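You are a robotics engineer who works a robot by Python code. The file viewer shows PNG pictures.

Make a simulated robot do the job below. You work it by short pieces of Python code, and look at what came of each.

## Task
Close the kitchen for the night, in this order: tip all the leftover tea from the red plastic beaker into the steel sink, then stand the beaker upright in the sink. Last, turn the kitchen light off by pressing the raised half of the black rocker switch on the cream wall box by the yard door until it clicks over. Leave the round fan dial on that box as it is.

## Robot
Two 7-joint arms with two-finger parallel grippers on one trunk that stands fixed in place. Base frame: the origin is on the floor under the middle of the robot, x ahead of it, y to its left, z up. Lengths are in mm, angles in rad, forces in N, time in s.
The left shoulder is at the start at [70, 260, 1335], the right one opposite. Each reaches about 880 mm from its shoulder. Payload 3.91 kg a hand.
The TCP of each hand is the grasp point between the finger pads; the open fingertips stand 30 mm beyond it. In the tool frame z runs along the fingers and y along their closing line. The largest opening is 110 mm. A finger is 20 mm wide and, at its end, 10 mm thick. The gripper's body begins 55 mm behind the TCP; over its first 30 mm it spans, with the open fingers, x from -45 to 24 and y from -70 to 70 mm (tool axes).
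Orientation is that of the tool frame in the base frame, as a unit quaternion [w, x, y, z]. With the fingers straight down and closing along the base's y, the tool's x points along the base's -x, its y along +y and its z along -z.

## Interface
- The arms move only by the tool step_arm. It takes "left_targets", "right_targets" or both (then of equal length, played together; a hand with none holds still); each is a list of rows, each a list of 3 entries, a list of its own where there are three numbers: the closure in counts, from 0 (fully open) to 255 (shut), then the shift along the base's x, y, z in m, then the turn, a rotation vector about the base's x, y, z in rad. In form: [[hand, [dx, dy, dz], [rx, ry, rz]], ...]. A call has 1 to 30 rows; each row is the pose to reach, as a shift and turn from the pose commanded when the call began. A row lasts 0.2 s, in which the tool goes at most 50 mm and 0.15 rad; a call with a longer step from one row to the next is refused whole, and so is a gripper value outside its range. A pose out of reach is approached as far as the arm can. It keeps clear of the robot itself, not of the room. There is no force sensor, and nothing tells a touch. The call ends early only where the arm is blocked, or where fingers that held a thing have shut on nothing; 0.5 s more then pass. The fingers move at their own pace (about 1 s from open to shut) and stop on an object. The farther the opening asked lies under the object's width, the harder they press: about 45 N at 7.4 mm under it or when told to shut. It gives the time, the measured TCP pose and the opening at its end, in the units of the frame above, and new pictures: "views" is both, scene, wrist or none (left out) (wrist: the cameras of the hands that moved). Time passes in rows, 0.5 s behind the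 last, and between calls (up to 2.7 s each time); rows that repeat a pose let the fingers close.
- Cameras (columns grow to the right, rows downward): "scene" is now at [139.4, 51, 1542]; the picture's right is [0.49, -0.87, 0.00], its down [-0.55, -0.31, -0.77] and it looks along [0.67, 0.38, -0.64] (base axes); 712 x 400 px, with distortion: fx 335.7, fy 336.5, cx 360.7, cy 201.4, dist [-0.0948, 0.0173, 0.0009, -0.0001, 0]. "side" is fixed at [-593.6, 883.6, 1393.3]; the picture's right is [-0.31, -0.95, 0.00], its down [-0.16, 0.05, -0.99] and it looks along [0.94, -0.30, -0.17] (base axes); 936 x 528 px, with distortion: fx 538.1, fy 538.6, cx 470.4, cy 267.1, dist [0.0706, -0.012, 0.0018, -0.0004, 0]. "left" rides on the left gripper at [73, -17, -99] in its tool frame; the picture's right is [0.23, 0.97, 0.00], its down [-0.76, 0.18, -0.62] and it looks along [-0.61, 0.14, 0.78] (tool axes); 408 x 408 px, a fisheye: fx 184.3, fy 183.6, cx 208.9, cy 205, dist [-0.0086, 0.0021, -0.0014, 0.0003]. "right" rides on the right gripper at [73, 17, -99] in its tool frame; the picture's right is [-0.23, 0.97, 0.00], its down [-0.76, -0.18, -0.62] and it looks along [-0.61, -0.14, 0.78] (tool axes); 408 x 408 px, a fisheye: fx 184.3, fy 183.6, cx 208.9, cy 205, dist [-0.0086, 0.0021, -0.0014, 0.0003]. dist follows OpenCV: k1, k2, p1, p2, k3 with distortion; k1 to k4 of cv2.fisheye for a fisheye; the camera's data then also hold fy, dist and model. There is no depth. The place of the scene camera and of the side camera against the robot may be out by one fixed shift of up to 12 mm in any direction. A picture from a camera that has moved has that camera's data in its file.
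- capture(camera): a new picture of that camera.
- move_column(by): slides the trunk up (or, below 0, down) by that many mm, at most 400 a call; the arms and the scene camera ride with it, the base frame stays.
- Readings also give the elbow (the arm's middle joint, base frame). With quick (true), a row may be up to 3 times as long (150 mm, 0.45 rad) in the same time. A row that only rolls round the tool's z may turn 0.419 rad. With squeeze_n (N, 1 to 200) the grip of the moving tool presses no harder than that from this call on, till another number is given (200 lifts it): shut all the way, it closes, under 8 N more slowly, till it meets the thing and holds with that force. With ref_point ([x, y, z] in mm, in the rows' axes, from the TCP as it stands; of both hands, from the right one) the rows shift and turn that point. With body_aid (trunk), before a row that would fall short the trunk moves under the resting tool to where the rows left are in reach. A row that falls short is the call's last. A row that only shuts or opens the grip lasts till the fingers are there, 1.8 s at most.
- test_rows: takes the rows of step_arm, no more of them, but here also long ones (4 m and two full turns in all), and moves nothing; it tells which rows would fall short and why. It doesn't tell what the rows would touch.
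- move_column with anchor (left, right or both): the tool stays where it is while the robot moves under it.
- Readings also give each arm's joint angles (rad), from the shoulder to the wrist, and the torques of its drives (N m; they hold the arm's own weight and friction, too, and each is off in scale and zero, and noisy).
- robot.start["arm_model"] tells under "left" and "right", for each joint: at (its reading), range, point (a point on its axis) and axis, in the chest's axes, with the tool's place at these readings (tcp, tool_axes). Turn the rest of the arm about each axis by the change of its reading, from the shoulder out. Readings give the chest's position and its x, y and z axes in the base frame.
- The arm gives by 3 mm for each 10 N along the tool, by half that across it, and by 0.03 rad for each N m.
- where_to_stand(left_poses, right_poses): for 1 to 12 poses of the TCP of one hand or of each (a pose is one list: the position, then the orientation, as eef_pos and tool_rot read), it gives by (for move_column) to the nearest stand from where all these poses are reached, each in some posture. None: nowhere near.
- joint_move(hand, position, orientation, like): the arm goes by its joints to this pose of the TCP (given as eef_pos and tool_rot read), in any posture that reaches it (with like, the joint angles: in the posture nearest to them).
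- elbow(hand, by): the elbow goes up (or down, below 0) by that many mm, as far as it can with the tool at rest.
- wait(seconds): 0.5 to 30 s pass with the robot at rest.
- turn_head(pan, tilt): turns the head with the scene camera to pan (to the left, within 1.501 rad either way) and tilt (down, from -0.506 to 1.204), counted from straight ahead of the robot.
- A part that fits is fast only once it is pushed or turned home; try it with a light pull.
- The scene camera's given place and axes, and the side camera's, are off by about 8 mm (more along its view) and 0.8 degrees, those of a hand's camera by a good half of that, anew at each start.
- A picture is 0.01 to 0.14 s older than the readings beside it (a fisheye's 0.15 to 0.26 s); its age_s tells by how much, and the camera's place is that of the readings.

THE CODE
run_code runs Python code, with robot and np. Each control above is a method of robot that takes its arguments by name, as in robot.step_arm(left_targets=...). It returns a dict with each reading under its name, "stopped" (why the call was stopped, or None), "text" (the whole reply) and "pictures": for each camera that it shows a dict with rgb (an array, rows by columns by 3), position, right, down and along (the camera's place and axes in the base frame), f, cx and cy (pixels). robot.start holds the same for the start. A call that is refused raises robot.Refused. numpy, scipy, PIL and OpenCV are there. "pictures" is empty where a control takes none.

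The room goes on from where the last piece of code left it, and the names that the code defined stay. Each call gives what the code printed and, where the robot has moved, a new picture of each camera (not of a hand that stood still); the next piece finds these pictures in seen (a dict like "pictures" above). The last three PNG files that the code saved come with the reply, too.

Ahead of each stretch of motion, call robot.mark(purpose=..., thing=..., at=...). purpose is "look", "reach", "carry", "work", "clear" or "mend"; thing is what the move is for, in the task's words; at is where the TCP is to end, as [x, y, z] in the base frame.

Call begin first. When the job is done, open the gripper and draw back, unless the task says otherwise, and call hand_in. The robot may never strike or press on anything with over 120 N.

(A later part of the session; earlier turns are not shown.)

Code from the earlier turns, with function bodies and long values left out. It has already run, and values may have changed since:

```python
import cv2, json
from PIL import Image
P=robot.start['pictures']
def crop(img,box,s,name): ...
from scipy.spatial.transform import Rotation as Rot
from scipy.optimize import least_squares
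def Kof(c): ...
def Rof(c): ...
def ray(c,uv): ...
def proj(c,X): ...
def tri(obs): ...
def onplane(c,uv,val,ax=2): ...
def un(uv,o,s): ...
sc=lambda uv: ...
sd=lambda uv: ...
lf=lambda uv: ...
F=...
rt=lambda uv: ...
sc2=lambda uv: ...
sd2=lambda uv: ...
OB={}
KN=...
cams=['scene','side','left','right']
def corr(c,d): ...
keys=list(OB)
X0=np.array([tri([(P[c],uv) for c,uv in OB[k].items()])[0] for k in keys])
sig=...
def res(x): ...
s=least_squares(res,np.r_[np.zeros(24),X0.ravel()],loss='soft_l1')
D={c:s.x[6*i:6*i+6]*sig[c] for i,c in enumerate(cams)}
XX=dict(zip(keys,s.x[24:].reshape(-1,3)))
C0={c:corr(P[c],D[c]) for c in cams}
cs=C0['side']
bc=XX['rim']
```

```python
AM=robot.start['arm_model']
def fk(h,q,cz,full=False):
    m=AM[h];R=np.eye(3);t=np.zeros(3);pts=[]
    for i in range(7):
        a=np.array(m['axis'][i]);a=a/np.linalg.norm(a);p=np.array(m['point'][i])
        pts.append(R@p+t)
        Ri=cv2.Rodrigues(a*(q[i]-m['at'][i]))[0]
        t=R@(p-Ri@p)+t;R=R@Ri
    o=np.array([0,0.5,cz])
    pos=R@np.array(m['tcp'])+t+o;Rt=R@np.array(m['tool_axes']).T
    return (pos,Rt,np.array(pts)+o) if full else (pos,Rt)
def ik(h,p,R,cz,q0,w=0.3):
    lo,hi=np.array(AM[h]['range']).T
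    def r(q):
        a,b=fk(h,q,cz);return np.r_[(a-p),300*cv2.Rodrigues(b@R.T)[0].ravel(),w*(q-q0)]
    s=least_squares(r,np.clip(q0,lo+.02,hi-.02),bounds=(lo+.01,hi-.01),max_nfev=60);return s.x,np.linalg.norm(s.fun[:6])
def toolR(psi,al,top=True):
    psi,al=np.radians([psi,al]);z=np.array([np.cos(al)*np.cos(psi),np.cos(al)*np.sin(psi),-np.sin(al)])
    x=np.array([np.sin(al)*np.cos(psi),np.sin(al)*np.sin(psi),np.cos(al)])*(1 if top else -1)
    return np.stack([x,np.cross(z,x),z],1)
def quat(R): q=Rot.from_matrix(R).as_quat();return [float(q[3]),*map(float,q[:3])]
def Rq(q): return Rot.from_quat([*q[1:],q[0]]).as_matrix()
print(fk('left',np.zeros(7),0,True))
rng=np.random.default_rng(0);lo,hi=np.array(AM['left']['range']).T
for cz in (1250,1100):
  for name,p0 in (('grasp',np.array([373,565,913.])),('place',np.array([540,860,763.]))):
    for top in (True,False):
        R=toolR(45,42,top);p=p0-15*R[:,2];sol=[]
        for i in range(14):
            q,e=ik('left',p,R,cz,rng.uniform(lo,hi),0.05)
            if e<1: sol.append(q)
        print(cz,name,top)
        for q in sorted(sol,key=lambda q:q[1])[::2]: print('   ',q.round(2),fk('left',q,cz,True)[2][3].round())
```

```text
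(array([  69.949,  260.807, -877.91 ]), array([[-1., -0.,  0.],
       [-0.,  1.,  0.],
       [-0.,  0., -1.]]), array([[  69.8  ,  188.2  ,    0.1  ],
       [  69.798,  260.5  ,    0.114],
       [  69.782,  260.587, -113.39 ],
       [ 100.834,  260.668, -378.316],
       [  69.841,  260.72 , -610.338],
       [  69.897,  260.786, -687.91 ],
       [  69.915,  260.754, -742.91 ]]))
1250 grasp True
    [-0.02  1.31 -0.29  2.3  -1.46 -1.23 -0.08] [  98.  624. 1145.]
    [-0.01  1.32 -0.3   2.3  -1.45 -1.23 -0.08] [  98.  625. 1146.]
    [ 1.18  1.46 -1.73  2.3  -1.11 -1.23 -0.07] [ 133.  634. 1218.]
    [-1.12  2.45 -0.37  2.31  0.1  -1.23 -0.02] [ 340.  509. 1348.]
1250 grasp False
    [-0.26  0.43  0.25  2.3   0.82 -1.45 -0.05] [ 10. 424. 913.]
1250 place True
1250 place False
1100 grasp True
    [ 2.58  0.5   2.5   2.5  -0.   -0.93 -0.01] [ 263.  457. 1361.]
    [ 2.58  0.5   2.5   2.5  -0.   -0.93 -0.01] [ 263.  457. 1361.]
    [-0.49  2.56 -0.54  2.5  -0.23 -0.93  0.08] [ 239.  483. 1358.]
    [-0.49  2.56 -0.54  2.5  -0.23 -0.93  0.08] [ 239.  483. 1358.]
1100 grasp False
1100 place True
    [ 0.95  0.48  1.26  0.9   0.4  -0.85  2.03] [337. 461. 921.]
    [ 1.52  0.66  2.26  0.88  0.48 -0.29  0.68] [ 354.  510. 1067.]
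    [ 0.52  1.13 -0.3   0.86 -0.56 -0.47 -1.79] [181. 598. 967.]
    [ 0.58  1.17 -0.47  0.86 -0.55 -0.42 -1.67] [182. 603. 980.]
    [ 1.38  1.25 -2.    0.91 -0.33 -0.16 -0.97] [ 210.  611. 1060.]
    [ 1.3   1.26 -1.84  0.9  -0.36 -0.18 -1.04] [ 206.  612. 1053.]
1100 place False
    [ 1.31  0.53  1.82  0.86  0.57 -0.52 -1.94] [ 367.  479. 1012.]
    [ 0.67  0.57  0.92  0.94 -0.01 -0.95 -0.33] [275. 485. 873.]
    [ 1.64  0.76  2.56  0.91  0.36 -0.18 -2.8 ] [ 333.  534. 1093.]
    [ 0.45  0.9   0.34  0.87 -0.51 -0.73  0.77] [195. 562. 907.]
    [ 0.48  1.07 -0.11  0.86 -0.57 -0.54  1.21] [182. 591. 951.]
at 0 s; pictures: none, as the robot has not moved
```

```python
from scipy.spatial.transform import Slerp
AL=42.;BACK=15.;HC=38.  # pitch, TCP behind axis, crossing below rim
rim0=np.array([373.3,565,951.])
def grasp_pose(rim,psi):
    R=toolR(psi,AL);return rim-[0,0,HC]-BACK*R[:,2],R
pg,Rg=grasp_pose(rim0,80)
rimT=Rg.T@(rim0-pg);upT=Rg.T@np.array([0,0,1.])
def pourR(psi,beta,roll): return toolR(psi,beta)@Rot.from_euler('z',roll,degrees=True).as_matrix()
def lip_off(R):
    u=R@upT;g=np.array([0,0,-1.]);d=g-u*(g@u);n=np.linalg.norm(d)
    return R@rimT+(44.5*d/n if n>1e-3 else 0),np.degrees(np.arccos(np.clip(u[2],-1,1))),np.degrees(np.arctan2(u[1],u[0]))
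def dense(W,dp=40,dr=.15):
    out=[]
    for (p0,R0),(p1,R1) in zip(W[:-1],W[1:]):
        rv=Rot.from_matrix(R1@R0.T).as_rotvec();n=int(max(1,np.ceil(np.linalg.norm(p1-p0)/dp),np.ceil(np.linalg.norm(rv)/dr)))
        for i in range(1,n+1): out.append((p0+(p1-p0)*i/n,Rot.from_rotvec(rv*i/n).as_matrix()@R0,i==n))
    return out
def sim(h,W,cz,q,show=True):
    for p,R,key in dense(W):
        q,e=ik(h,p,R,cz,q,1.0)
        if show and (key or e>2): print(p.round(),q.round(2),'e',round(e,1),'elbow',fk(h,q,cz,True)[2][3].round())
    return q
q0=np.array(robot.start['left_joint angles']);cz=1245
for sgn in (1,-1):
    W=[fk('left',q0,cz),(pg-90*Rg[:,2],Rg),(pg,Rg),(pg+[0,0,35],Rg),grasp_pose(np.array([440,780,985.]),70)]
    for be,ro,z in ((42,50,900),(38,100,860),(24,125,860),(10,146,865)):
        R=pourR(70,be,sgn*ro);o,th,hd=lip_off(R);W.append((np.array([470,830,z])-o,R));print('tilt',th,hd)
    W+=[W[-3],grasp_pose(np.array([440,860,880.]),70),grasp_pose(np.array([440,875,801.]),70)]
    sim('left',W,cz,q0)
print(robot.where_to_stand(left_poses=[[*map(float,p),*quat(R)] for p,R in W[1:]])['text'])
```

```text
ow [ 272.  569. 1155.]
[427. 857. 904.] [ 1.12  0.86  1.42  0.04  0.63 -0.03  1.04] e 78.6 elbow [ 275.  566. 1152.]
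[430. 858. 903.] [ 1.12  0.85  1.39  0.04  0.61 -0.03  0.93] e 76.9 elbow [ 277.  564. 1150.]
[434. 860. 902.] [ 1.11  0.84  1.37  0.04  0.59 -0.03  0.81] e 75.4 elbow [ 278.  563. 1148.]
[437. 861. 901.] [ 1.1   0.83  1.35  0.04  0.57 -0.03  0.7 ] e 73.9 elbow [ 279.  561. 1145.]
[441. 862. 900.] [ 1.09  0.83  1.33  0.04  0.55 -0.03  0.57] e 72.4 elbow [ 280.  560. 1143.]
[444. 859. 903.] [ 1.06  0.79  1.14  0.04  0.52 -0.03  0.67] e 77.9 elbow [ 290.  550. 1136.]
[448. 855. 907.] [ 1.03  0.76  0.93  0.04  0.5  -0.03  0.8 ] e 82.4 elbow [ 300.  539. 1128.]
[452. 852. 911.] [ 0.99  0.73  0.7   0.04  0.49 -0.03  0.95] e 86.0 elbow [ 307.  528. 1117.]
[455. 848. 915.] [ 0.95  0.71  0.45  0.04  0.49 -0.03  1.1 ] e 88.5 elbow [ 312.  516. 1104.]
[458. 841. 918.] [ 0.89  0.66  0.18  0.04  0.57 -0.03  1.29] e 88.3 elbow [ 319.  498. 1084.]
[461. 834. 922.] [ 0.84  0.63 -0.03  0.04  0.65 -0.03  1.39] e 86.1 elbow [ 319.  484. 1065.]
[463. 827. 925.] [ 0.8   0.61 -0.19  0.04  0.74 -0.03  1.44] e 82.4 elbow [ 315.  473. 1048.]
[460. 832. 921.] [ 0.84  0.62 -0.04  0.04  0.69 -0.03  1.39] e 84.4 elbow [ 320.  480. 1063.]
[457. 837. 918.] [ 0.89  0.64  0.14  0.04  0.64 -0.03  1.31] e 85.6 elbow [ 322.  490. 1079.]
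[454. 842. 914.] [ 0.93  0.67  0.34  0.04  0.59 -0.03  1.2 ] e 85.8 elbow [ 321.  502. 1095.]
[450. 847. 911.] [ 0.98  0.7   0.57  0.04  0.56 -0.03  1.06] e 84.7 elbow [ 316.  517. 1111.]
[447. 852. 907.] [ 1.02  0.74  0.83  0.04  0.54 -0.03  0.89] e 82.2 elbow [ 307.  532. 1125.]
[444. 857. 903.] [ 1.06  0.78  1.09  0.04  0.54 -0.03  0.73] e 78.0 elbow [ 294.  546. 1135.]
[441. 862. 900.] [ 1.09  0.83  1.33  0.04  0.55 -0.03  0.57] e 72.4 elbow [ 280.  560. 1143.]
[440. 861. 896.] [ 1.08  0.82  1.33  0.04  0.55 -0.03  0.73] e 71.3 elbow [ 281.  559. 1141.]
[440. 860. 892.] [ 1.07  0.82  1.32  0.04  0.56 -0.03  0.89] e 70.3 elbow [ 281.  558. 1139.]
[440. 859. 888.] [ 1.07  0.82  1.32  0.04  0.56 -0.03  1.04] e 69.2 elbow [ 281.  557. 1137.]
[439. 858. 884.] [ 1.06  0.81  1.33  0.04  0.56 -0.03  1.19] e 68.2 elbow [ 281.  556. 1135.]
[439. 857. 880.] [ 1.05  0.81  1.33  0.04  0.56 -0.03  1.33] e 67.2 elbow [ 281.  556. 1133.]
[438. 856. 876.] [ 1.05  0.81  1.34  0.04  0.56 -0.03  1.47] e 66.3 elbow [ 280.  555. 1131.]
[438. 855. 872.] [ 1.04  0.81  1.35  0.04  0.56 -0.03  1.62] e 65.4 elbow [ 280.  555. 1129.]
[438. 854. 868.] [ 1.03  0.81  1.37  0.04  0.55 -0.03  1.75] e 64.6 elbow [ 279.  555. 1127.]
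[437. 853. 864.] [ 1.02  0.81  1.39  0.04  0.55 -0.03  1.89] e 63.9 elbow [ 278.  555. 1125.]
[437. 852. 860.] [ 1.02  0.81  1.4   0.04  0.54 -0.03  2.03] e 63.2 elbow [ 276.  555. 1123.]
[437. 851. 856.] [ 1.01  0.81  1.42  0.04  0.54 -0.03  2.16] e 62.7 elbow [ 275.  555. 1121.]
[436. 850. 852.] [ 1.    0.81  1.44  0.04  0.53 -0.03  2.29] e 62.3 elbow [ 273.  555. 1119.]
[436. 855. 826.] [ 0.93  0.79  1.45  0.04  0.46 -0.03  2.34] e 49.5 elbow [ 267.  552. 1102.]
[436. 860. 799.] [ 0.86  0.78  1.45  0.04  0.39 -0.03  2.39] e 35.4 elbow [ 260.  548. 1086.]
[436. 865. 773.] [ 0.8   0.76  1.44  0.04  0.33 -0.03  2.45] e 20.2 elbow [ 254.  544. 1073.]
tilt 36.60894588629461 177.3290039431365
tilt 71.92458760578234 -160.3402017297607
tilt 96.73279237615932 -147.80498953073445
tilt 119.37619904153793 -138.48180187126025
[ 342.  409. 1463.] [ 2.72 -0.27  2.18  1.47 -1.46  2.    0.69] e 2.5 elbow [ 237.  185. 1577.]
[ 343.  415. 1427.] [ 2.63 -0.28  2.12  1.48 -1.46  2.    0.53] e 29.7 elbow [ 265.  182. 1561.]
[ 344.  422. 1390.] [ 2.54 -0.28  2.07  1.48 -1.46  2.    0.38] e 58.6 elbow [ 292.  182. 1543.]
[ 346.  428. 1353.] [ 2.45 -0.28  2.04  1.46 -1.46  2.    0.26] e 88.5 elbow [ 316.  183. 1523.]
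[ 347.  434. 1316.] [ 2.37 -0.27  2.02  1.43 -1.46  2.    0.17] e 118.8 elbow [ 340.  186. 1502.]
[ 349.  440. 1279.] [ 2.28 -0.26  2.02  1.38 -1.46  2.    0.1 ] e 149.0 elbow [ 362.  191. 1477.]
[ 350.  446. 1242.] [ 2.18 -0.24  2.03  1.32 -1.46  2.    0.04] e 178.4 elbow [ 385.  199. 1448.]
[ 351.  452. 1205.] [ 2.07 -0.21  2.04  1.22 -1.46  2.    0.01] e 206.1 elbow [ 406.  209. 1413.]
[ 353.  458. 1168.] [ 1.95 -0.17  2.05  1.1  -1.46  2.   -0.  ] e 231.5 elbow [ 426.  223. 1370.]
[ 354.  464. 1131.] [ 1.8  -0.12  2.06  0.94 -1.46  2.    0.01] e 253.6 elbow [ 442.  242. 1317.]
[ 356.  470. 1094.] [ 1.81 -0.05  2.56  0.85 -1.46  1.49  0.31] e 263.2 elbow [ 444.  258. 1310.]
[ 357.  476. 1057.] [ 1.6  -0.02  2.56  0.63 -1.46  1.44  0.31] e 274.8 elbow [ 449.  270. 1229.]
[ 358.  482. 1020.] [ 1.21  0.15  2.32  0.04 -1.46  1.65  0.24] e 276.0 elbow [ 410.  341. 1096.]
[360. 488. 983.] [ 1.12  0.09  2.56  0.04 -1.46  1.31  0.29] e 272.1 elbow [ 396.  313. 1057.]
[364. 510. 963.] [ 1.08  0.11  2.56  0.04 -1.46  1.28  0.31] e 260.3 elbow [ 388.  319. 1047.]
[367. 532. 943.] [ 1.05  0.12  2.56  0.04 -1.46  1.26  0.34] e 249.8 elbow [ 381.  324. 1037.]
[371. 554. 923.] [ 1.02  0.14  2.56  0.04 -1.46  1.24  0.36] e 241.0 elbow [ 373.  329. 1027.]
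[371. 554. 958.] [ 1.11  0.18  2.56  0.04 -1.46  1.3   0.24] e 248.4 elbow [ 389.  346. 1058.]
[382. 590. 958.] [ 1.15  0.23  2.56  0.04 -1.46  1.32  0.15] e 242.6 elbow [ 391.  365. 1072.]
[393. 626. 958.] [ 1.19  0.28  2.56  0.04 -1.46  1.34  0.06] e 239.2 elbow [ 393.  383. 1088.]
[404. 662. 958.] [ 1.13  0.39  2.56  0.04 -0.83  1.13  0.66] e 233.5 elbow [ 369.  420. 1074.]
[415. 698. 957.] [ 1.34  0.59  0.97  0.04  1.18 -0.05  2.57] e 177.7 elbow [ 367.  491. 1195.]
[425. 734. 957.] [ 1.35  0.67  1.06  0.04  1.08 -0.05  2.43] e 157.5 elbow [ 347.  516. 1199.]
[436. 770. 957.] [ 1.35  0.74  1.17  0.04  0.97 -0.04  2.3 ] e 135.1 elbow [ 327.  536. 1199.]
[451. 777. 949.] [ 1.32  0.73  1.17  0.04  0.92 -0.04  2.47] e 121.1 elbow [ 328.  534. 1192.]
[466. 785. 940.] [ 1.29  0.72  1.17  0.04  0.88 -0.04  2.64] e 106.9 elbow [ 329.  531. 1184.]
[480. 793. 932.] [ 1.27  0.71  1.17  0.04  0.83 -0.03  2.81] e 92.3 elbow [ 329.  529. 1177.]
[495. 801. 923.] [ 1.25  0.7   1.17  0.04  0.78 -0.03  2.98] e 77.5 elbow [ 329.  527. 1170.]
[510. 809. 915.] [1.24 0.71 1.35 0.04 0.73 0.07 2.99] e 62.8 elbow [ 323.  531. 1164.]
[525. 817. 906.] [1.22 0.72 1.54 0.04 0.67 0.17 2.99] e 48.5 elbow [ 317.  534. 1156.]
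[523. 820. 905.] [1.21 0.74 1.7  0.04 0.61 0.25 2.99] e 50.5 elbow [ 310.  539. 1150.]
[521. 823. 904.] [1.19 0.75 1.87 0.04 0.54 0.32 2.99] e 52.7 elbow [ 304.  541. 1142.]
[519. 826. 903.] [1.17 0.76 2.02 0.04 0.46 0.37 2.99] e 54.6 elbow [ 299.  542. 1134.]
[517. 829. 902.] [1.15 0.77 2.17 0.04 0.38 0.42 2.99] e 56.3 elbow [ 295.  542. 1125.]
[515. 833. 901.] [1.13 0.77 2.32 0.04 0.28 0.45 2.99] e 57.3 elbow [ 292.  540. 1116.]
[513. 836. 900.] [1.11 0.77 2.46 0.04 0.18 0.47 2.99] e 57.7 elbow [ 291.  537. 1107.]
[508. 835. 903.] [1.07 0.75 2.56 0.04 0.03 0.44 2.99] e 66.6 elbow [ 291.  530. 1095.]
[498. 835. 911.] [ 1.58  0.52  2.56  1.17 -0.22 -0.37  2.99] e 6.9 elbow [ 389.  464. 1221.]
[493. 834. 915.] [ 1.64  0.56  2.56  1.23 -0.19 -0.44  2.99] e 33.0 elbow [ 383.  475. 1240.]
[486. 831. 918.] [ 1.71  0.6   2.56  1.32 -0.15 -0.59  2.99] e 59.2 elbow [ 372.  490. 1262.]
[480. 827. 922.] [ 1.78  0.66  2.56  1.4  -0.09 -0.74  2.99] e 82.2 elbow [ 357.  506. 1279.]
[473. 824. 925.] [ 1.84  0.72  2.56  1.48 -0.03 -0.89  2.99] e 102.0 elbow [ 340.  523. 1293.]
[479. 825. 921.] [ 1.78  0.66  2.56  1.42 -0.08 -0.77  2.99] e 82.7 elbow [ 356.  507. 1279.]
[485. 827. 918.] [ 1.71  0.61  2.56  1.35 -0.13 -0.66  2.99] e 61.0 elbow [ 370.  492. 1263.]
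[490. 829. 914.] [ 1.65  0.57  2.56  1.28 -0.17 -0.55  2.99] e 36.9 elbow [ 381.  478. 1244.]
[496. 831. 911.] [ 1.59  0.53  2.56  1.21 -0.2  -0.45  2.99] e 10.6 elbow [ 388.  466. 1224.]
[513. 836. 900.] [ 1.54  0.51  2.43  1.04  0.01 -0.14  2.73] e 0.0 elbow [ 389.  463. 1211.]
[436. 850. 852.] [ 1.1   0.38  1.79  1.09  0.42 -0.43  1.69] e 0.0 elbow [ 369.  430. 1085.]
[436. 865. 773.] [ 0.93  0.51  1.91  0.71  0.27 -0.24  1.83] e 0.0 elbow [ 318.  470. 1049.]
by: -400.0
at 0 s; pictures: scene, side
```

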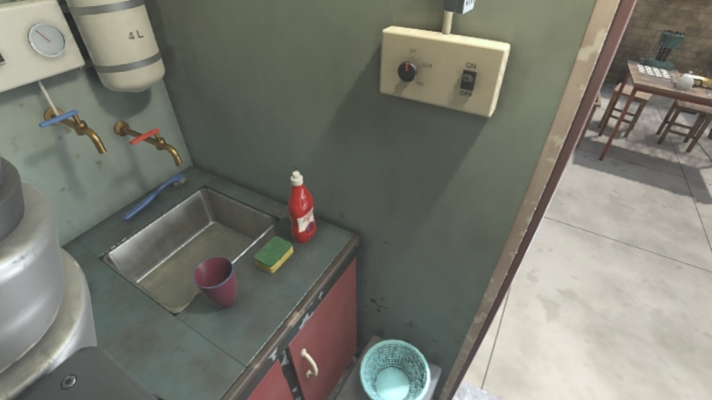

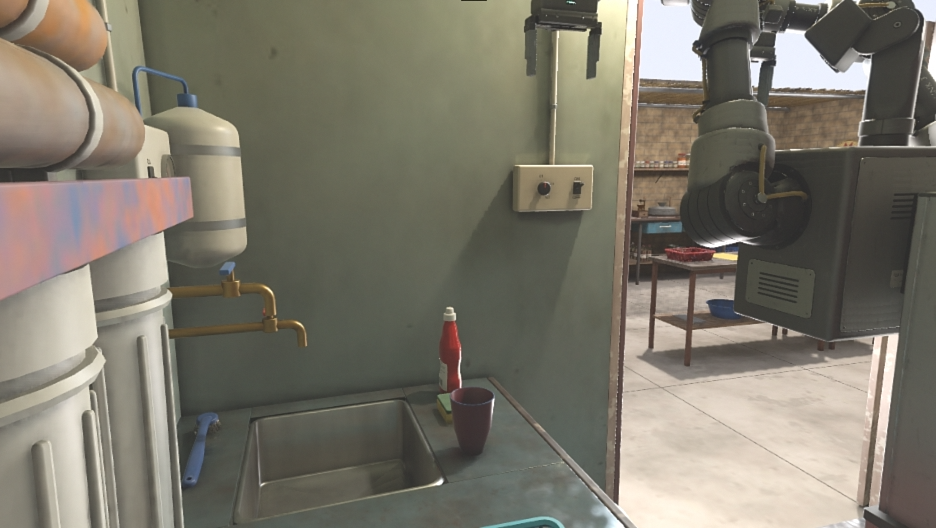

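```python
import time
t0=time.time()
for p,R in W[1:]:
    print(p.round(),robot.where_to_stand(left_poses=[[*map(float,p),*quat(R)]])['text'])
def allsol(h,p,R,cz,n=40):
    lo,hi=np.array(AM[h]['range']).T;sol=[]
    for i in range(n):
        q,e=ik(h,p,R,cz,rng.uniform(lo,hi),0.05)
        if e<1 and all(np.abs(q-s).max()>.3 for s in sol): sol.append(q)
    return sorted(sol,key=lambda q:q[0])
for psi in (20,50,80):
    p,R=grasp_pose(rim0,psi);print(psi)
    for q in allsol('left',p,R,1260): print('  ',q.round(2),fk('left',q,1260,True)[2][3].round())
print(time.time()-t0)
```

```text
[360. 488. 983.] by: 0.0
[371. 554. 923.] by: 0.0
[371. 554. 958.] by: 0.0
[436. 770. 957.] by: 0.0
[525. 817. 906.] by: -300.0
[513. 836. 900.] by: -300.0
[493. 834. 915.] by: -300.0
[473. 824. 925.] by: -200.0
[513. 836. 900.] by: -300.0
[436. 850. 852.] by: -300.0
[436. 865. 773.] by: -400.0
20
   [-0.88  1.02  0.55  2.22 -0.44 -0.77 -1.62] [ -56.  591. 1123.]
   [-0.88  1.94 -0.57  2.22  0.84 -0.78 -1.44] [ 178.  620. 1316.]
   [-0.63  0.78  0.66  2.22 -0.83 -0.78 -1.67] [ -60.  540. 1039.]
   [-0.51  1.79 -0.73  2.22  0.6  -0.77 -1.47] [ 120.  635. 1302.]
   [-0.43  0.6   0.8   2.21 -1.15 -0.8  -1.71] [-34. 493. 978.]
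   [-0.24  0.46  0.94  2.2  -1.45 -0.83 -1.74] [ 10. 451. 937.]
   [ 0.03  1.71 -1.13  2.22  0.44 -0.77 -1.49] [  82.  639. 1286.]
   [ 0.15  0.12  0.75  2.2   1.45 -1.86  1.4 ] [149. 328. 895.]
   [ 0.33  1.7  -1.38  2.22  0.38 -0.76 -1.5 ] [  70.  640. 1279.]
   [ 0.37 -0.06  1.06  2.22  0.98 -1.83  1.45] [220. 265. 911.]
   [ 0.73  1.7  -1.73  2.22  0.31 -0.76 -1.51] [  55.  640. 1270.]
   [ 1.24  0.03  2.29  2.22 -0.72 -1.82  1.69] [ 421.  297. 1120.]
   [ 1.35  1.74 -2.23  2.22  0.18 -0.76 -1.53] [  28.  638. 1250.]
   [ 1.8   0.84  2.49  2.2   1.43 -0.83 -1.37] [ 307.  555. 1291.]
   [ 1.87  1.87 -2.56  2.22 -0.05 -0.76 -1.56] [ -13.  627. 1207.]
   [ 2.41  2.26 -2.53  2.22 -0.66 -0.77 -1.65] [ -63.  563. 1074.]
   [ 2.87  1.4   2.25  2.22  0.51 -0.77 -1.48] [ 100.  637. 1294.]
50
   [-0.44  0.91 -0.06  2.28  0.69 -1.46 -2.35] [  -1.  559. 1036.]
   [-0.38  0.56  0.34  2.28  0.02 -1.46 -2.23] [-21. 472. 958.]
   [-0.11  0.18  0.8   2.28 -0.87 -1.46 -2.08] [ 52. 352. 892.]
   [ 0.1   1.28 -1.05  2.27  1.46 -1.47 -2.46] [  98.  615. 1127.]
   [ 0.63 -0.21  1.09  2.27  1.46 -1.21  1.14] [304. 210. 966.]
   [ 1.   -0.28  1.58  2.28  0.97 -1.2   1.07] [ 383.  185. 1060.]
   [ 1.31 -0.21  1.98  2.28  0.59 -1.19  1.01] [ 430.  210. 1150.]
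   [ 1.59 -0.01  2.38  2.28  0.16 -1.19  0.94] [ 449.  280. 1245.]
   [ 1.66  1.17 -2.42  2.27 -1.46 -1.21  0.68] [ 239.  600. 1252.]
   [ 2.94  1.95  2.52  2.28  1.24 -1.47 -2.44] [  64.  606. 1102.]
80
   [-0.13  0.87 -0.1   2.17 -0.   -1.95 -1.48] [  68.  548. 1012.]
   [ 0.08  1.14 -0.65  2.17  0.55 -1.96 -1.58] [ 108.  597. 1088.]
   [ 0.54 -0.26  0.76  2.14  1.41 -0.64  1.88] [279. 186. 952.]
   [ 0.72 -0.39  1.08  2.15  1.1  -0.6   1.84] [ 320.  143. 1000.]
   [ 1.38 -0.39  2.04  2.17  0.25 -0.54  1.7 ] [ 422.  144. 1179.]
5.320830583572388
at 0 s; pictures: scene, side
```

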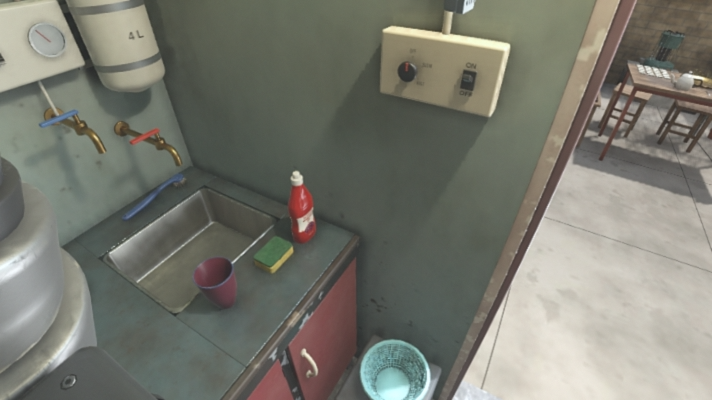

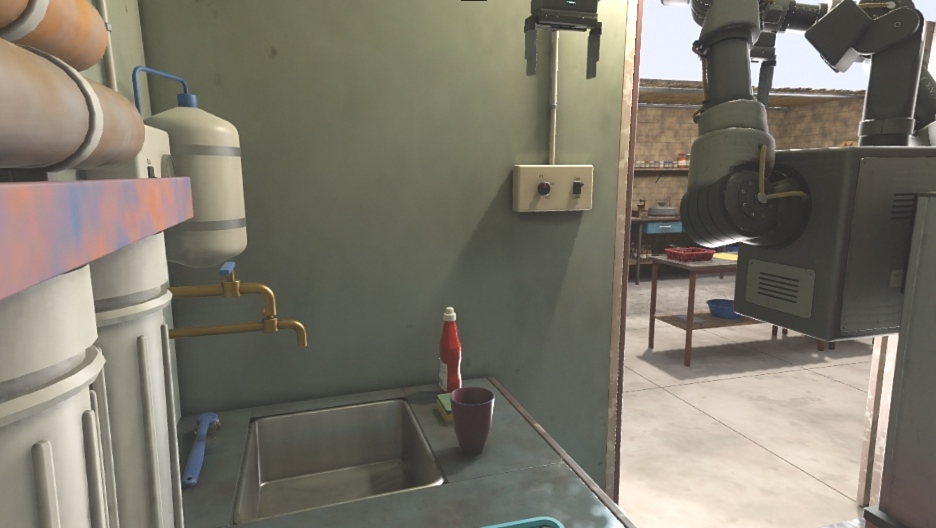

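```python
cz=1215;PSI=72
pg,Rg=grasp_pose(rim0,PSI);hv=np.array([np.cos(np.radians(PSI)),np.sin(np.radians(PSI)),0])
Rpre=toolR(PSI,55);ppre=pg+[0,0,120]-5*hv
for q in allsol('left',ppre,Rpre,cz,60): print('  ',q.round(2),fk('left',q,cz,True)[2][3].round())
qpre,e=ik('left',ppre,Rpre,cz,np.array([1.9,-0.2,2.0,2.3,0.3,-1.0,1.3]),0.3);print('pre',qpre,e,fk('left',qpre,cz,True)[2][3])
a=fk('left',q0,cz)[0]
for t in np.linspace(0,1,9):
    p,R,pts=fk('left',q0+(qpre-q0)*t,cz,True);u=(ppre-a)/np.linalg.norm(ppre-a)
    print(p.round(),round(np.linalg.norm(np.cross(p-a,u))),R[:,2].round(2),pts[3].round())
W=[(ppre,Rpre),(pg+[0,0,50],Rg),(pg,Rg),(pg+[0,0,35],Rg),grasp_pose(np.array([430,790,985.]),70)]
for be,ro,z in ((42,50,900),(38,100,860),(24,125,860),(10,146,865)):
    R=pourR(70,be,ro);o,th,hd=lip_off(R);W.append((np.array([470,820,z])-o,R));print('tilt',th,hd)
W+=[W[-3],grasp_pose(np.array([440,860,880.]),70),grasp_pose(np.array([440,875,801.]),70)]
sim('left',W,cz,qpre)
```

```text
[-0.56  2.17  0.35  2.38 -1.46 -0.29  0.84] [ 212.  568. 1386.]
   [-0.5   2.54 -0.12  2.37 -0.88 -0.32  0.82] [ 247.  476. 1473.]
   [ 1.52 -0.19  1.24  2.38  1.45 -0.29  0.69] [ 447.  217. 1204.]
   [ 1.87 -0.23  1.7   2.37  0.93 -0.32  0.71] [ 430.  205. 1322.]
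   [ 2.16 -0.13  2.09  2.37  0.47 -0.33  0.74] [ 392.  238. 1414.]
   [ 2.4   0.07  2.45  2.37 -0.01 -0.33  0.77] [ 340.  308. 1477.]
pre [ 2.065 -0.178  1.957  2.369  0.631 -0.325  0.729] 0.0002874995402973435 [ 407.773  221.831 1383.786]
[ 340.  403. 1470.] 0 [-0.  0. -1.] [ 199.  191. 1565.]
[ 322.  462. 1426.] 47 [-0.31  0.16 -0.94] [ 231.  195. 1552.]
[ 315.  518. 1386.] 88 [-0.5   0.33 -0.8 ] [ 263.  199. 1536.]
[ 321.  566. 1340.] 116 [-0.54  0.49 -0.69] [ 293.  203. 1517.]
[ 334.  599. 1281.] 126 [-0.47  0.61 -0.64] [ 321.  206. 1495.]
[ 347.  612. 1213.] 114 [-0.33  0.67 -0.66] [ 346.  210. 1471.]
[ 357.  604. 1144.] 84 [-0.17  0.66 -0.73] [ 369.  214. 1444.]
[ 363.  580. 1084.] 42 [ 0.   0.6 -0.8] [ 390.  218. 1415.]
[ 368.  550. 1043.] 0 [ 0.18  0.55 -0.82] [ 408.  222. 1384.]
tilt 36.60894588629461 -37.32900394313652
tilt 71.92458760578235 -59.65979827023931
tilt 96.73279237615932 -72.19501046926557
tilt 119.37619904153793 -81.51819812873978
[370. 554. 973.] [ 1.67 -0.31  2.    2.37  0.43 -0.69  1.19] e 0.0 elbow [ 438.  172. 1239.]
[370. 554. 923.] [ 1.5  -0.34  2.03  2.3   0.34 -0.72  1.41] e 0.0 elbow [ 434.  160. 1175.]
[370. 554. 958.] [ 1.61 -0.32  2.    2.35  0.42 -0.7   1.26] e 0.0 elbow [ 438.  168. 1218.]
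[426. 780. 957.] [ 1.61  0.24  1.9   1.65  0.52 -0.46  1.08] e 0.0 elbow [ 430.  380. 1220.]
[420. 845. 906.] [ 1.29  0.36  1.73  1.33  0.59 -0.51  0.55] e 0.0 elbow [ 398.  424. 1117.]
[441. 852. 900.] [ 1.04  0.33  1.47  1.25  0.57 -0.6   0.11] e 0.0 elbow [ 373.  411. 1043.]
[455. 838. 915.] [ 0.85  0.21  1.36  1.36  0.3  -0.54  0.05] e 0.0 elbow [348. 370. 981.]
[463. 817. 925.] [ 0.68  0.15  1.24  1.41  0.14 -0.34 -0.03] e 0.0 elbow [309. 345. 933.]
[441. 852. 900.] [ 1.04  0.33  1.46  1.25  0.58 -0.6   0.12] e 0.0 elbow [ 372.  411. 1041.]
[436. 850. 852.] [ 1.34  0.44  2.02  1.18  0.36 -0.36  1.32] e 0.0 elbow [ 388.  446. 1125.]
[436. 865. 773.] [ 1.13  0.53  2.16  0.86  0.23 -0.24  1.44] e 0.0 elbow [ 346.  474. 1067.]
at 0 s; pictures: none, as the robot has not moved
```

```python
cz=1235
Rpre=toolR(PSI,50);ppre=pg+[0,0,118]-15*hv
qpre,e=ik('left',ppre,Rpre,cz,np.array([2.2,-0.05,2.3,2.37,0.2,-0.45,0.8]),0.3);print('pre',qpre,e,fk('left',qpre,cz,True)[2][3])
L=lambda v:[float(x) for x in v]
robot.mark(purpose='reach',thing='red plastic beaker',at=L(pg))
r=robot.move_column(by=-100);print(r['text'])
r=robot.joint_move(hand='left',position=L(ppre),orientation=quat(Rpre),like=L(qpre));print(r['text'])
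```

```text
pre [ 2.168 -0.101  2.313  2.416  0.179 -0.501  0.895] 2.0296606715414505e-05 [ 394.746  245.104 1430.929]
time_s: 1.8
left_eef_pos: [340.1, 403.7, 1491.6]
left_tool_rot: [0.0, 0.001, 1.0, 0.0]
left_gripper_width: 109.8
left_joint angles: [2.843, -0.248, 2.269, 1.393, -1.182, 1.99, 1.161]
left_joint torques: [12.35, -0.76, -3.6, -5.05, 0.0, -0.14, -0.06]
left_elbow: [198.4, 190.1, 1585.2]
right_eef_pos: [313.9, 32.0, 1447.8]
right_tool_rot: [0.0, 0.0, 1.0, 0.0]
right_gripper_width: 109.9
right_joint angles: [2.651, -0.061, -1.963, 1.234, 1.398, 2.005, -0.623]
right_joint torques: [12.94, 6.97, 3.12, -5.2, -0.03, -0.14, 0.08]
right_elbow: [255.3, -208.3, 1560.9]
trunk travel left (down, up): [-745.0, 195.0]
chest position: [-1.0, -1.1, 1235.7]
chest axes: [[1.0, 0.0, 0.0003], [0.0, 1.0, 0.0001], [-0.0003, -0.0001, 1.0]]
head pan, tilt: [0.517, 0.689]
time_s: 5.3
left_eef_pos: [365.1, 541.0, 1040.5]
left_tool_rot: [-0.2, 0.76, 0.552, 0.277]
left_gripper_width: 109.8
left_joint angles: [2.138, -0.127, 2.264, 2.416, 0.243, -0.497, 0.888]
left_joint torques: [18.21, -3.1, -5.84, -0.19, -1.09, -0.42, -0.08]
left_elbow: [402.0, 234.9, 1419.1]
right_eef_pos: [316.7, 32.6, 1447.0]
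right_tool_rot: [0.0, 0.0, 1.0, -0.001]
right_gripper_width: 109.9
right_joint angles: [2.651, -0.063, -1.963, 1.236, 1.4, 2.004, -0.621]
right_joint torques: [13.79, 8.43, 3.49, -5.39, -0.11, 0.04, 0.0]
right_elbow: [254.4, -206.5, 1560.4]
trunk travel left (down, up): [-745.0, 195.0]
chest position: [-0.5, -0.7, 1235.6]
chest axes: [[1.0, 0.0, -0.0002], [0.0, 1.0, -0.0003], [0.0002, 0.0003, 1.0]]
head pan, tilt: [0.517, 0.689]
at 5 s; pictures: scene, right, left, side
```

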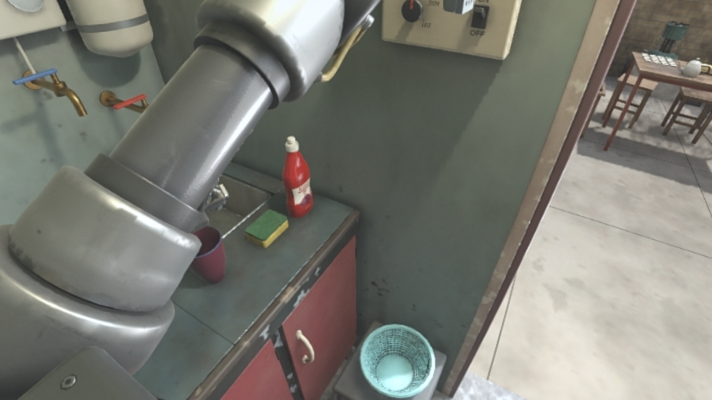

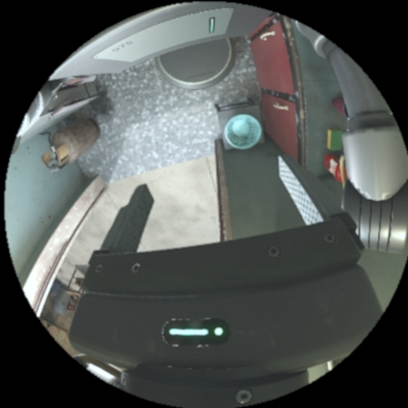

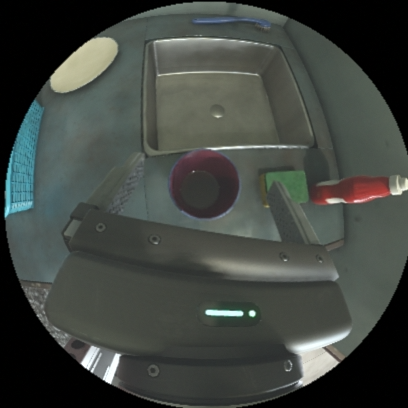

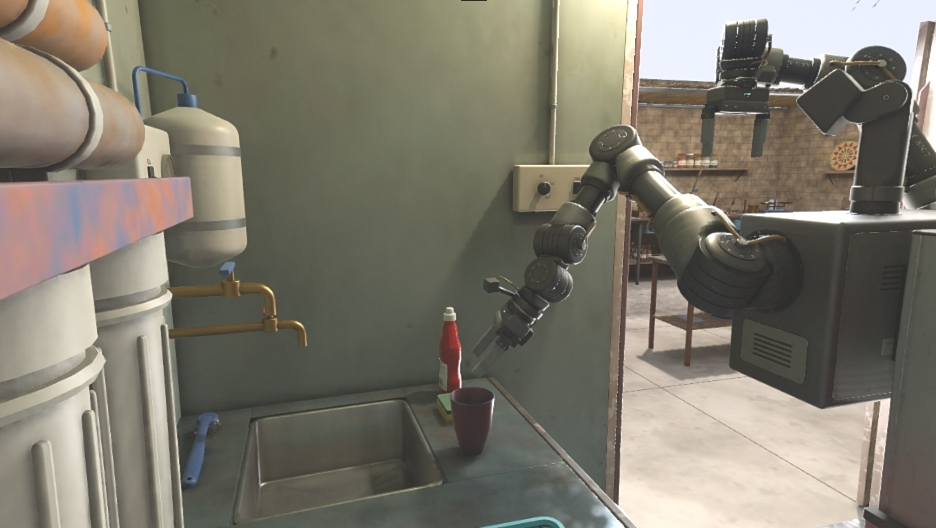

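```python
S1=dict(seen);r1=r
def circ(c,rad,n=60): t=np.linspace(0,2*np.pi,n);return np.array(c)+np.stack([rad*np.cos(t),rad*np.sin(t),0*t],1)
def over(c,box,s,name,pts=(),gain=1.):
    im=Image.fromarray(np.clip(c['rgb']*float(gain),0,255).astype(np.uint8)).crop(box);im=np.array(im.resize((int(im.width*s),int(im.height*s)),Image.BICUBIC))
    for X in pts:
        for u in np.atleast_2d(proj(c,X)):
            u=(u-box[:2]+.5)*s-.5
            if np.abs(u).max()<5000: cv2.circle(im,(int(round(u[0])),int(round(u[1]))),2,(0,255,0),-1)
    Image.fromarray(im).save(name)
def tips(r,h='left'):
    p=np.array(r[h+'_eef_pos']);R=Rq(r[h+'_tool_rot']);w=r[h+'_gripper_width']/2
    return np.array([p+R@[x,sy*(w+t),30] for x in(-10,10) for sy in(-1,1) for t in (0,10)])
cl=corr(S1['left'],D['left']);cs=corr(S1['side'],D['side'])
pts=[circ(rim0,44.7),np.array([XX[k] for k in('nr','fr','fl','nl','cap','botfl')]),tips(r)]
over(cl,(100,20,330,250),5,'a.png',pts,1.4)
over(cs,(430,200,630,470),4,'b.png',pts,1.3)
over(cl,(160,140,250,230),12,'c.png',pts,1.8)
```

```text
at 5 s; pictures: a.png, b.png, c.png
```

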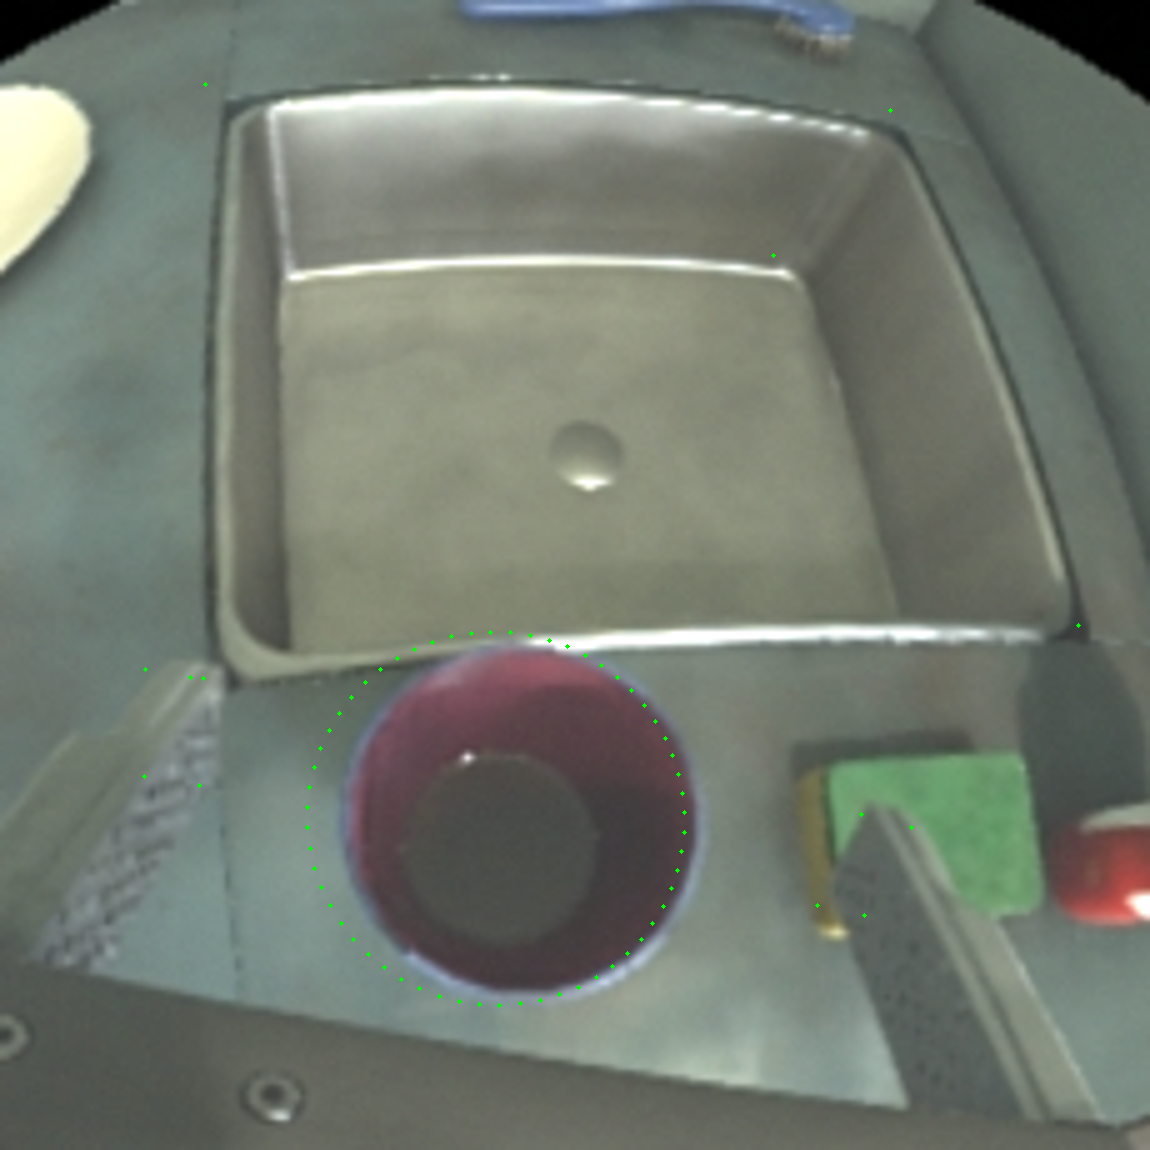

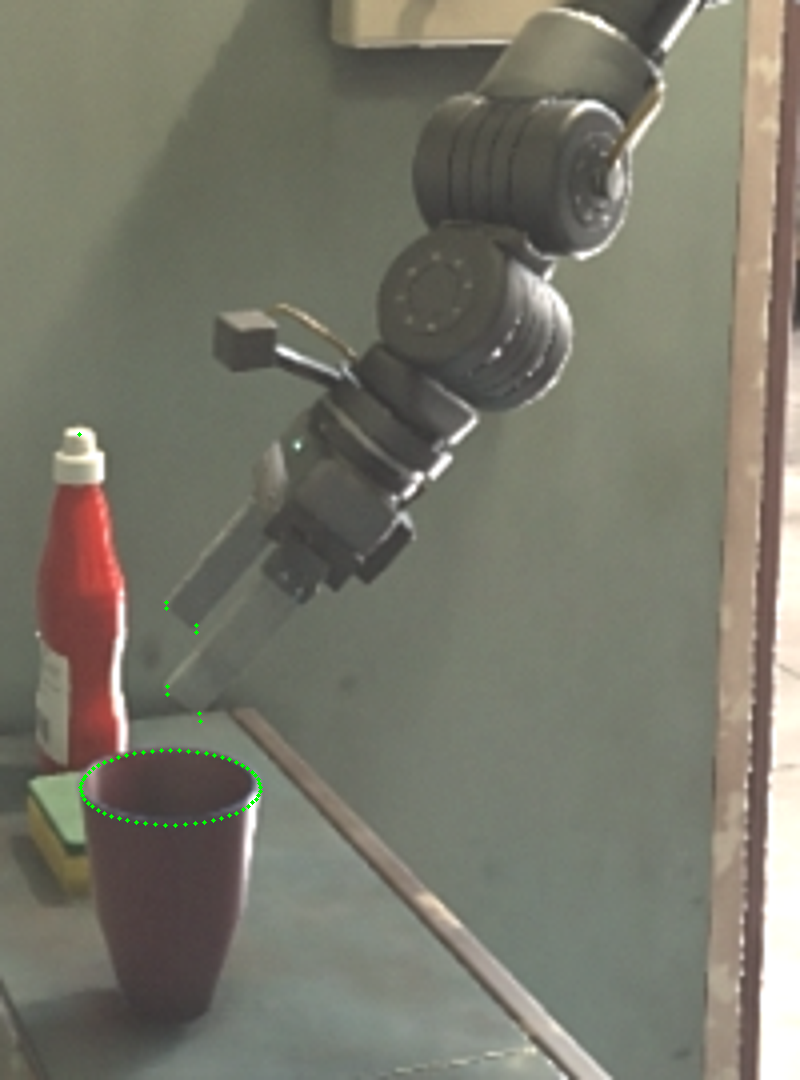

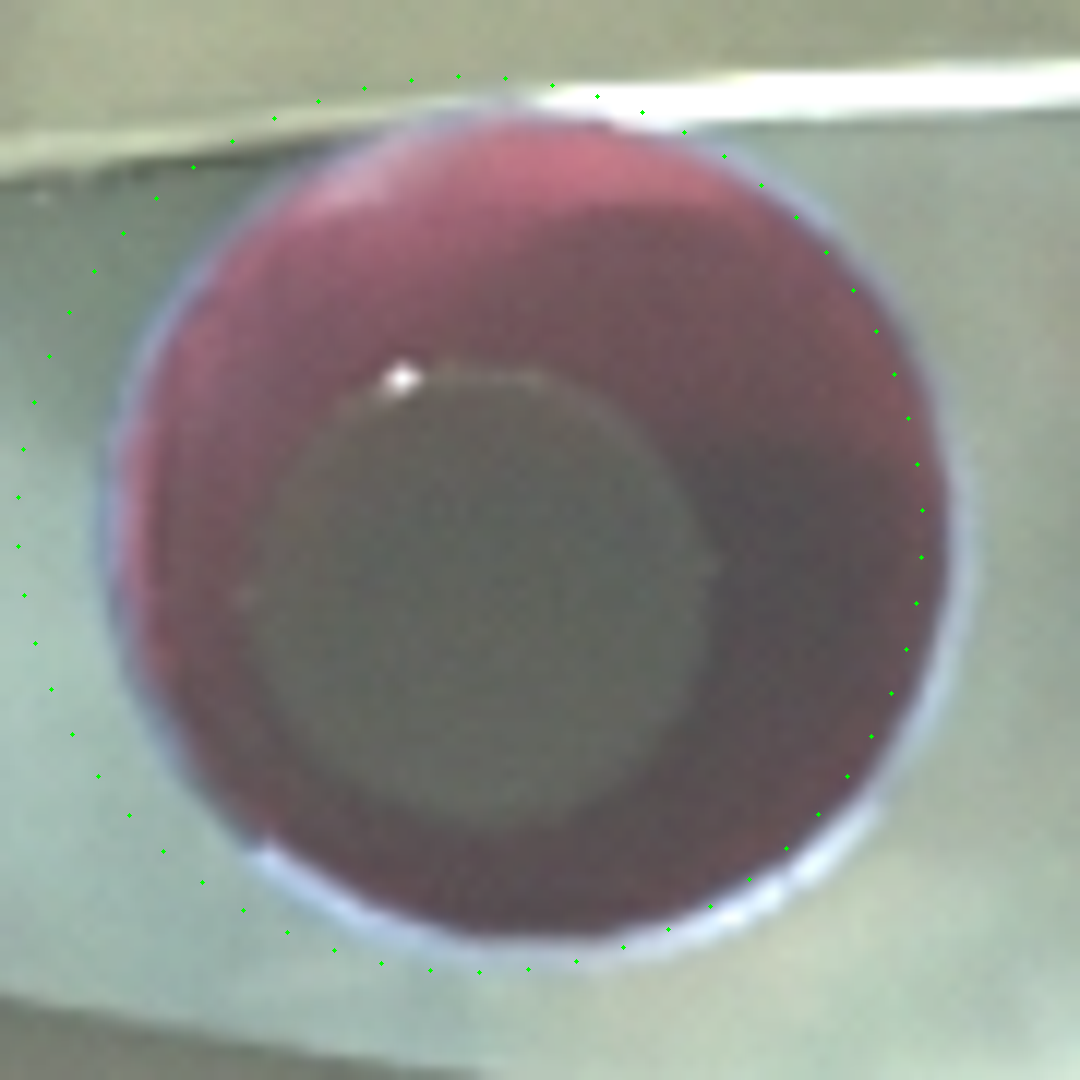

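```python
OBS=[(c,P[c],k,np.array(uv,float)) for k in OB for c,uv in OB[k].items() if k not in('botfl',)]
l1=lambda uv:un(uv,(100,20),5)
for k,uv in dict(nr=(222,690),fr=(1088,638),fl=(900,128),nl=(224,102),wallcorner=(917,38),drain=(586,455),bfl=(800,274),bnl=(289,277)).items(): OBS.append(('left',S1['left'],k,l1(uv)))
OBS+=[('left',P['left'],'drain',lf((567,550))),('left',P['left'],'bfl',lf((620,686))),('left',P['left'],'bnl',lf((703,484))),('scene',P['scene'],'bfl',sc((610,410))),('side',P['side'],'bfl',sd((303,678))),('right',P['right'],'bfl',rt((808,682)))]
# fingertips: (cam name, cam, reading, hand, sx, sy, thickness offset, uv)
TIP=[('left',S1['left'],r1,'left',sx,sy,0,l1(uv)) for sx,sy,uv in((1,-1,(222,668)),(-1,-1,(217,765)),(1,1,(872,803)),(-1,1,(832,890)))]
TIP+=[('right',P['right'],robot.start,'right',sx,sy,0,rt(uv)) for sx,sy,uv in((1,1,(394,776)),(-1,1,(396,878)))]
TIP+=[('side',P['side'],robot.start,'left',0,1,5,un((312,757),(500,0),10)),('side',P['side'],robot.start,'left',0,-1,5,un((911,783),(500,0),10)),
      ('side',S1['side'],r1,'left',0,1,5,un((181,617),(430,200),4)),('side',S1['side'],r1,'left',0,-1,5,un((180,701),(430,200),4))]
RIM=[('left',S1['left'],un(np.array([(510,94),(97,530),(975,540),(560,966),(215,225),(830,210),(865,830),(240,850)]),(160,140),12)),
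     ('side',P['side'],un(np.array([(251,265),(702,265),(476,170),(476,360)]),(425,370),10)),
     ('scene',P['scene'],un(np.array([(163,410),(700,290),(500,143),(360,572),(265,245),(590,485)]),(180,245),13))]
def BA():
    keys=sorted({o[2] for o in OBS})
    X0=np.array([tri([(o[1],o[3]) for o in OBS if o[2]==k])[0] for k in keys])
    def res(x,show=False):
        Dd={c:x[6*i:6*i+6]*sig[c] for i,c in enumerate(cams)};X=dict(zip(keys,x[27:].reshape(-1,3)));r=[x[:24],x[24:26]/[1.5,.7]];cache={}
        def cc(n,c):
            if id(c) not in cache: cache[id(c)]=corr(c,Dd[n])
            return cache[id(c)]
        for n,c,k,uv in OBS:
            r.append((proj(cc(n,c),X[k])-uv)/0.7)
            if show and np.abs(r[-1]).max()>2.2: print('  out',n,k,r[-1]*.7)
        for n,c,rd,h,sx,sy,t,uv in TIP:
            Y=np.array(rd[h+'_eef_pos'])+Rq(rd[h+'_tool_rot'])@[sx*(10+x[25]),sy*(rd[h+'_gripper_width']/2+t),30+x[24]]
            r.append((proj(cc(n,c),Y)-uv)/0.8)
            if show: print('  tip',n,r[-1]*.8)
        for n,c,uv in RIM:
            c=cc(n,c);d=ray(c,uv);t=(X['rim'][2]-c['position'][2])/d[:,2];Y=c['position']+d*t[:,None]-X['rim']
            Y=X['rim']+Y/np.linalg.norm(Y,axis=1)[:,None]*(44.5+x[26]);r.append((proj(c,Y)-uv).ravel()/0.7)
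        for ks,ax,sg in ((('nr','fr','fl','nl','wallcorner'),2,1),(('bTL','bTR','bBL','bBR'),0,2),(('bfl','bnl'),2,1)):
            z=np.array([X[k][ax] for k in ks]);r.append((z-z.mean())/sg)
        return np.concatenate(r)
    s=least_squares(res,np.r_[np.zeros(27),X0.ravel()],loss='soft_l1',max_nfev=40);res(s.x,True)
    print('cost',s.cost,s.x[24:27])
    return {c:s.x[6*i:6*i+6]*sig[c] for i,c in enumerate(cams)},dict(zip(keys,s.x[27:].reshape(-1,3)))
D,XX=BA();print(D)
for k in XX: print(k,XX[k].round(1))
```

```text
out left fl [-0.156  2.293]
  out left cap [0.567 1.717]
  out left wallcorner [0.57  2.235]
  out left wallcorner [-0.376 -2.22 ]
  tip left [ 0.381 -0.292]
  tip left [0.277 0.501]
  tip left [-0.218 -0.024]
  tip left [-0.493 -0.299]
  tip right [-0.209 -0.027]
  tip right [ 0.283 -0.099]
  tip side [ 0.517 -0.593]
  tip side [-0.2    0.059]
  tip side [-1.037 -1.074]
  tip side [-0.167 -0.635]
cost 44.379859601435086 [-0.443 -0.561  0.499]
{'scene': array([-0.681,  6.723, -8.717, -0.003,  0.01 , -0.001]), 'side': array([-1.662,  4.091,  1.779, -0.006,  0.005, -0.   ]), 'left': array([-0.142,  3.491, -3.908,  0.001, -0.004, -0.001]), 'right': array([ 0.753, -0.177,  0.87 , -0.01 , -0.014,  0.001])}
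bBL [ 707.3  324.9 1290.6]
bBR [ 706.8  111.4 1291.3]
bTL [ 707.1  324.8 1404.5]
bTR [ 706.9  113.1 1404.5]
basket [583.6 166.6 456.5]
bfl [658.5 979.6 675.7]
bluetap [ 410.7  928.6 1134.4]
bnl [305.5 977.1 675.7]
cap [ 657.8  526.6 1056.6]
dial [ 682.1  263.6 1348.9]
drain [473.  799.7 697.4]
fl [678.6 994.6 830.8]
fr [676.4 639.1 831.4]
nl [283.6 994.1 831. ]
nr [284.8 639.6 831. ]
redtap [ 561.   877.8 1026.7]
rim [376.8 561.5 947.4]
sBL [ 702.3  170.2 1331.6]
sBR [ 702.1  147.5 1332.3]
sTL [ 703.8  170.3 1363.5]
sTR [ 703.3  148.4 1363.9]
wallcorner [ 747.7 1144.   829.5]
at 5 s; pictures: none, as the robot has not moved
```

```python
rim1=XX['rim'].copy();pg,Rg=grasp_pose(rim1,PSI)
CMD={'left':(ppre.copy(),Rpre.copy())}
def rows(h,poses,g):
    p0,R0=CMD[h];gs=g if np.ndim(g) else [g]*len(poses)
    return [[int(gi),L((p-p0)/1000),L(Rot.from_matrix(R@R0.T).as_rotvec())] for (p,R),gi in zip(poses,gs)]
def brief(r,h):
    print('t',r['time_s'],'stopped',r['stopped'],'pos',r[h+'_eef_pos'],'w',r[h+'_gripper_width'],'\n q',r[h+'_joint angles'],'elbow',r[h+'_elbow'],'\n tau',r[h+'_joint torques'],'chest',r['chest position'])
    print(' err',(np.array(r[h+'_eef_pos'])-CMD[h][0]).round(1),Rot.from_matrix(Rq(r[h+'_tool_rot'])@CMD[h][1].T).as_rotvec().round(3))
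def go(h,poses,g,**kw):
    r=robot.step_arm(**{h+'_targets':rows(h,poses,g)},**kw);CMD[h]=(poses[-1][0].copy(),poses[-1][1].copy());brief(r,h)
    if r['stopped']: print(r['text'])
    return r
W=[(pg+[0,0,50],Rg),(pg,Rg),(pg+[0,0,35],Rg),grasp_pose(np.array([430,790,985.]),72)]
for be,ro,z in ((42,50,900),(38,100,855),(24,125,850),(10,146,855)):
    R=pourR(72,be,ro);o,th,hd=lip_off(R);W.append((np.array([470,825,z])-o,R))
W+=[W[-3],grasp_pose(np.array([430,880,880.]),72),grasp_pose(np.array([430,890,790.]),72)]
print(robot.test_rows(left_targets=rows('left',W,0))['text'])
sim('left',[CMD['left']]+W,1235.6,np.array(r1['left_joint angles']))
```

```text
every row is in reach
[373. 551. 969.] [ 1.76 -0.23  2.28  2.33  0.09 -0.7   1.32] e 0.0 elbow [ 441.  196. 1285.]
[373. 551. 919.] [ 1.59 -0.26  2.3   2.25  0.02 -0.71  1.51] e 0.0 elbow [ 442.  186. 1222.]
[373. 551. 954.] [ 1.71 -0.23  2.3   2.31  0.05 -0.7   1.38] e 0.0 elbow [ 442.  195. 1269.]
[427. 779. 957.] [ 1.72  0.31  2.12  1.63  0.29 -0.4   1.  ] e 0.0 elbow [ 420.  403. 1272.]
[419. 848. 906.] [ 1.38  0.41  1.93  1.29  0.45 -0.4   0.45] e 0.0 elbow [ 397.  438. 1162.]
[440. 856. 895.] [ 1.13  0.34  1.67  1.19  0.46 -0.46  0.  ] e 0.0 elbow [ 380.  417. 1084.]
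[455. 843. 905.] [ 0.93  0.22  1.55  1.28  0.2  -0.41 -0.06] e 0.0 elbow [ 362.  372. 1021.]
[463. 822. 915.] [ 0.76  0.14  1.42  1.31  0.03 -0.22 -0.15] e 0.0 elbow [328. 344. 970.]
[440. 856. 895.] [ 1.1   0.34  1.63  1.19  0.47 -0.47  0.04] e 0.0 elbow [ 378.  417. 1078.]
[427. 869. 852.] [ 1.39  0.57  2.26  1.07  0.22 -0.25  1.14] e 0.0 elbow [ 367.  485. 1161.]
[427. 879. 762.] [ 1.04  0.64  2.35  0.63  0.15 -0.1   1.38] e 0.0 elbow [ 310.  503. 1070.]
at 5 s; pictures: scene, side
```

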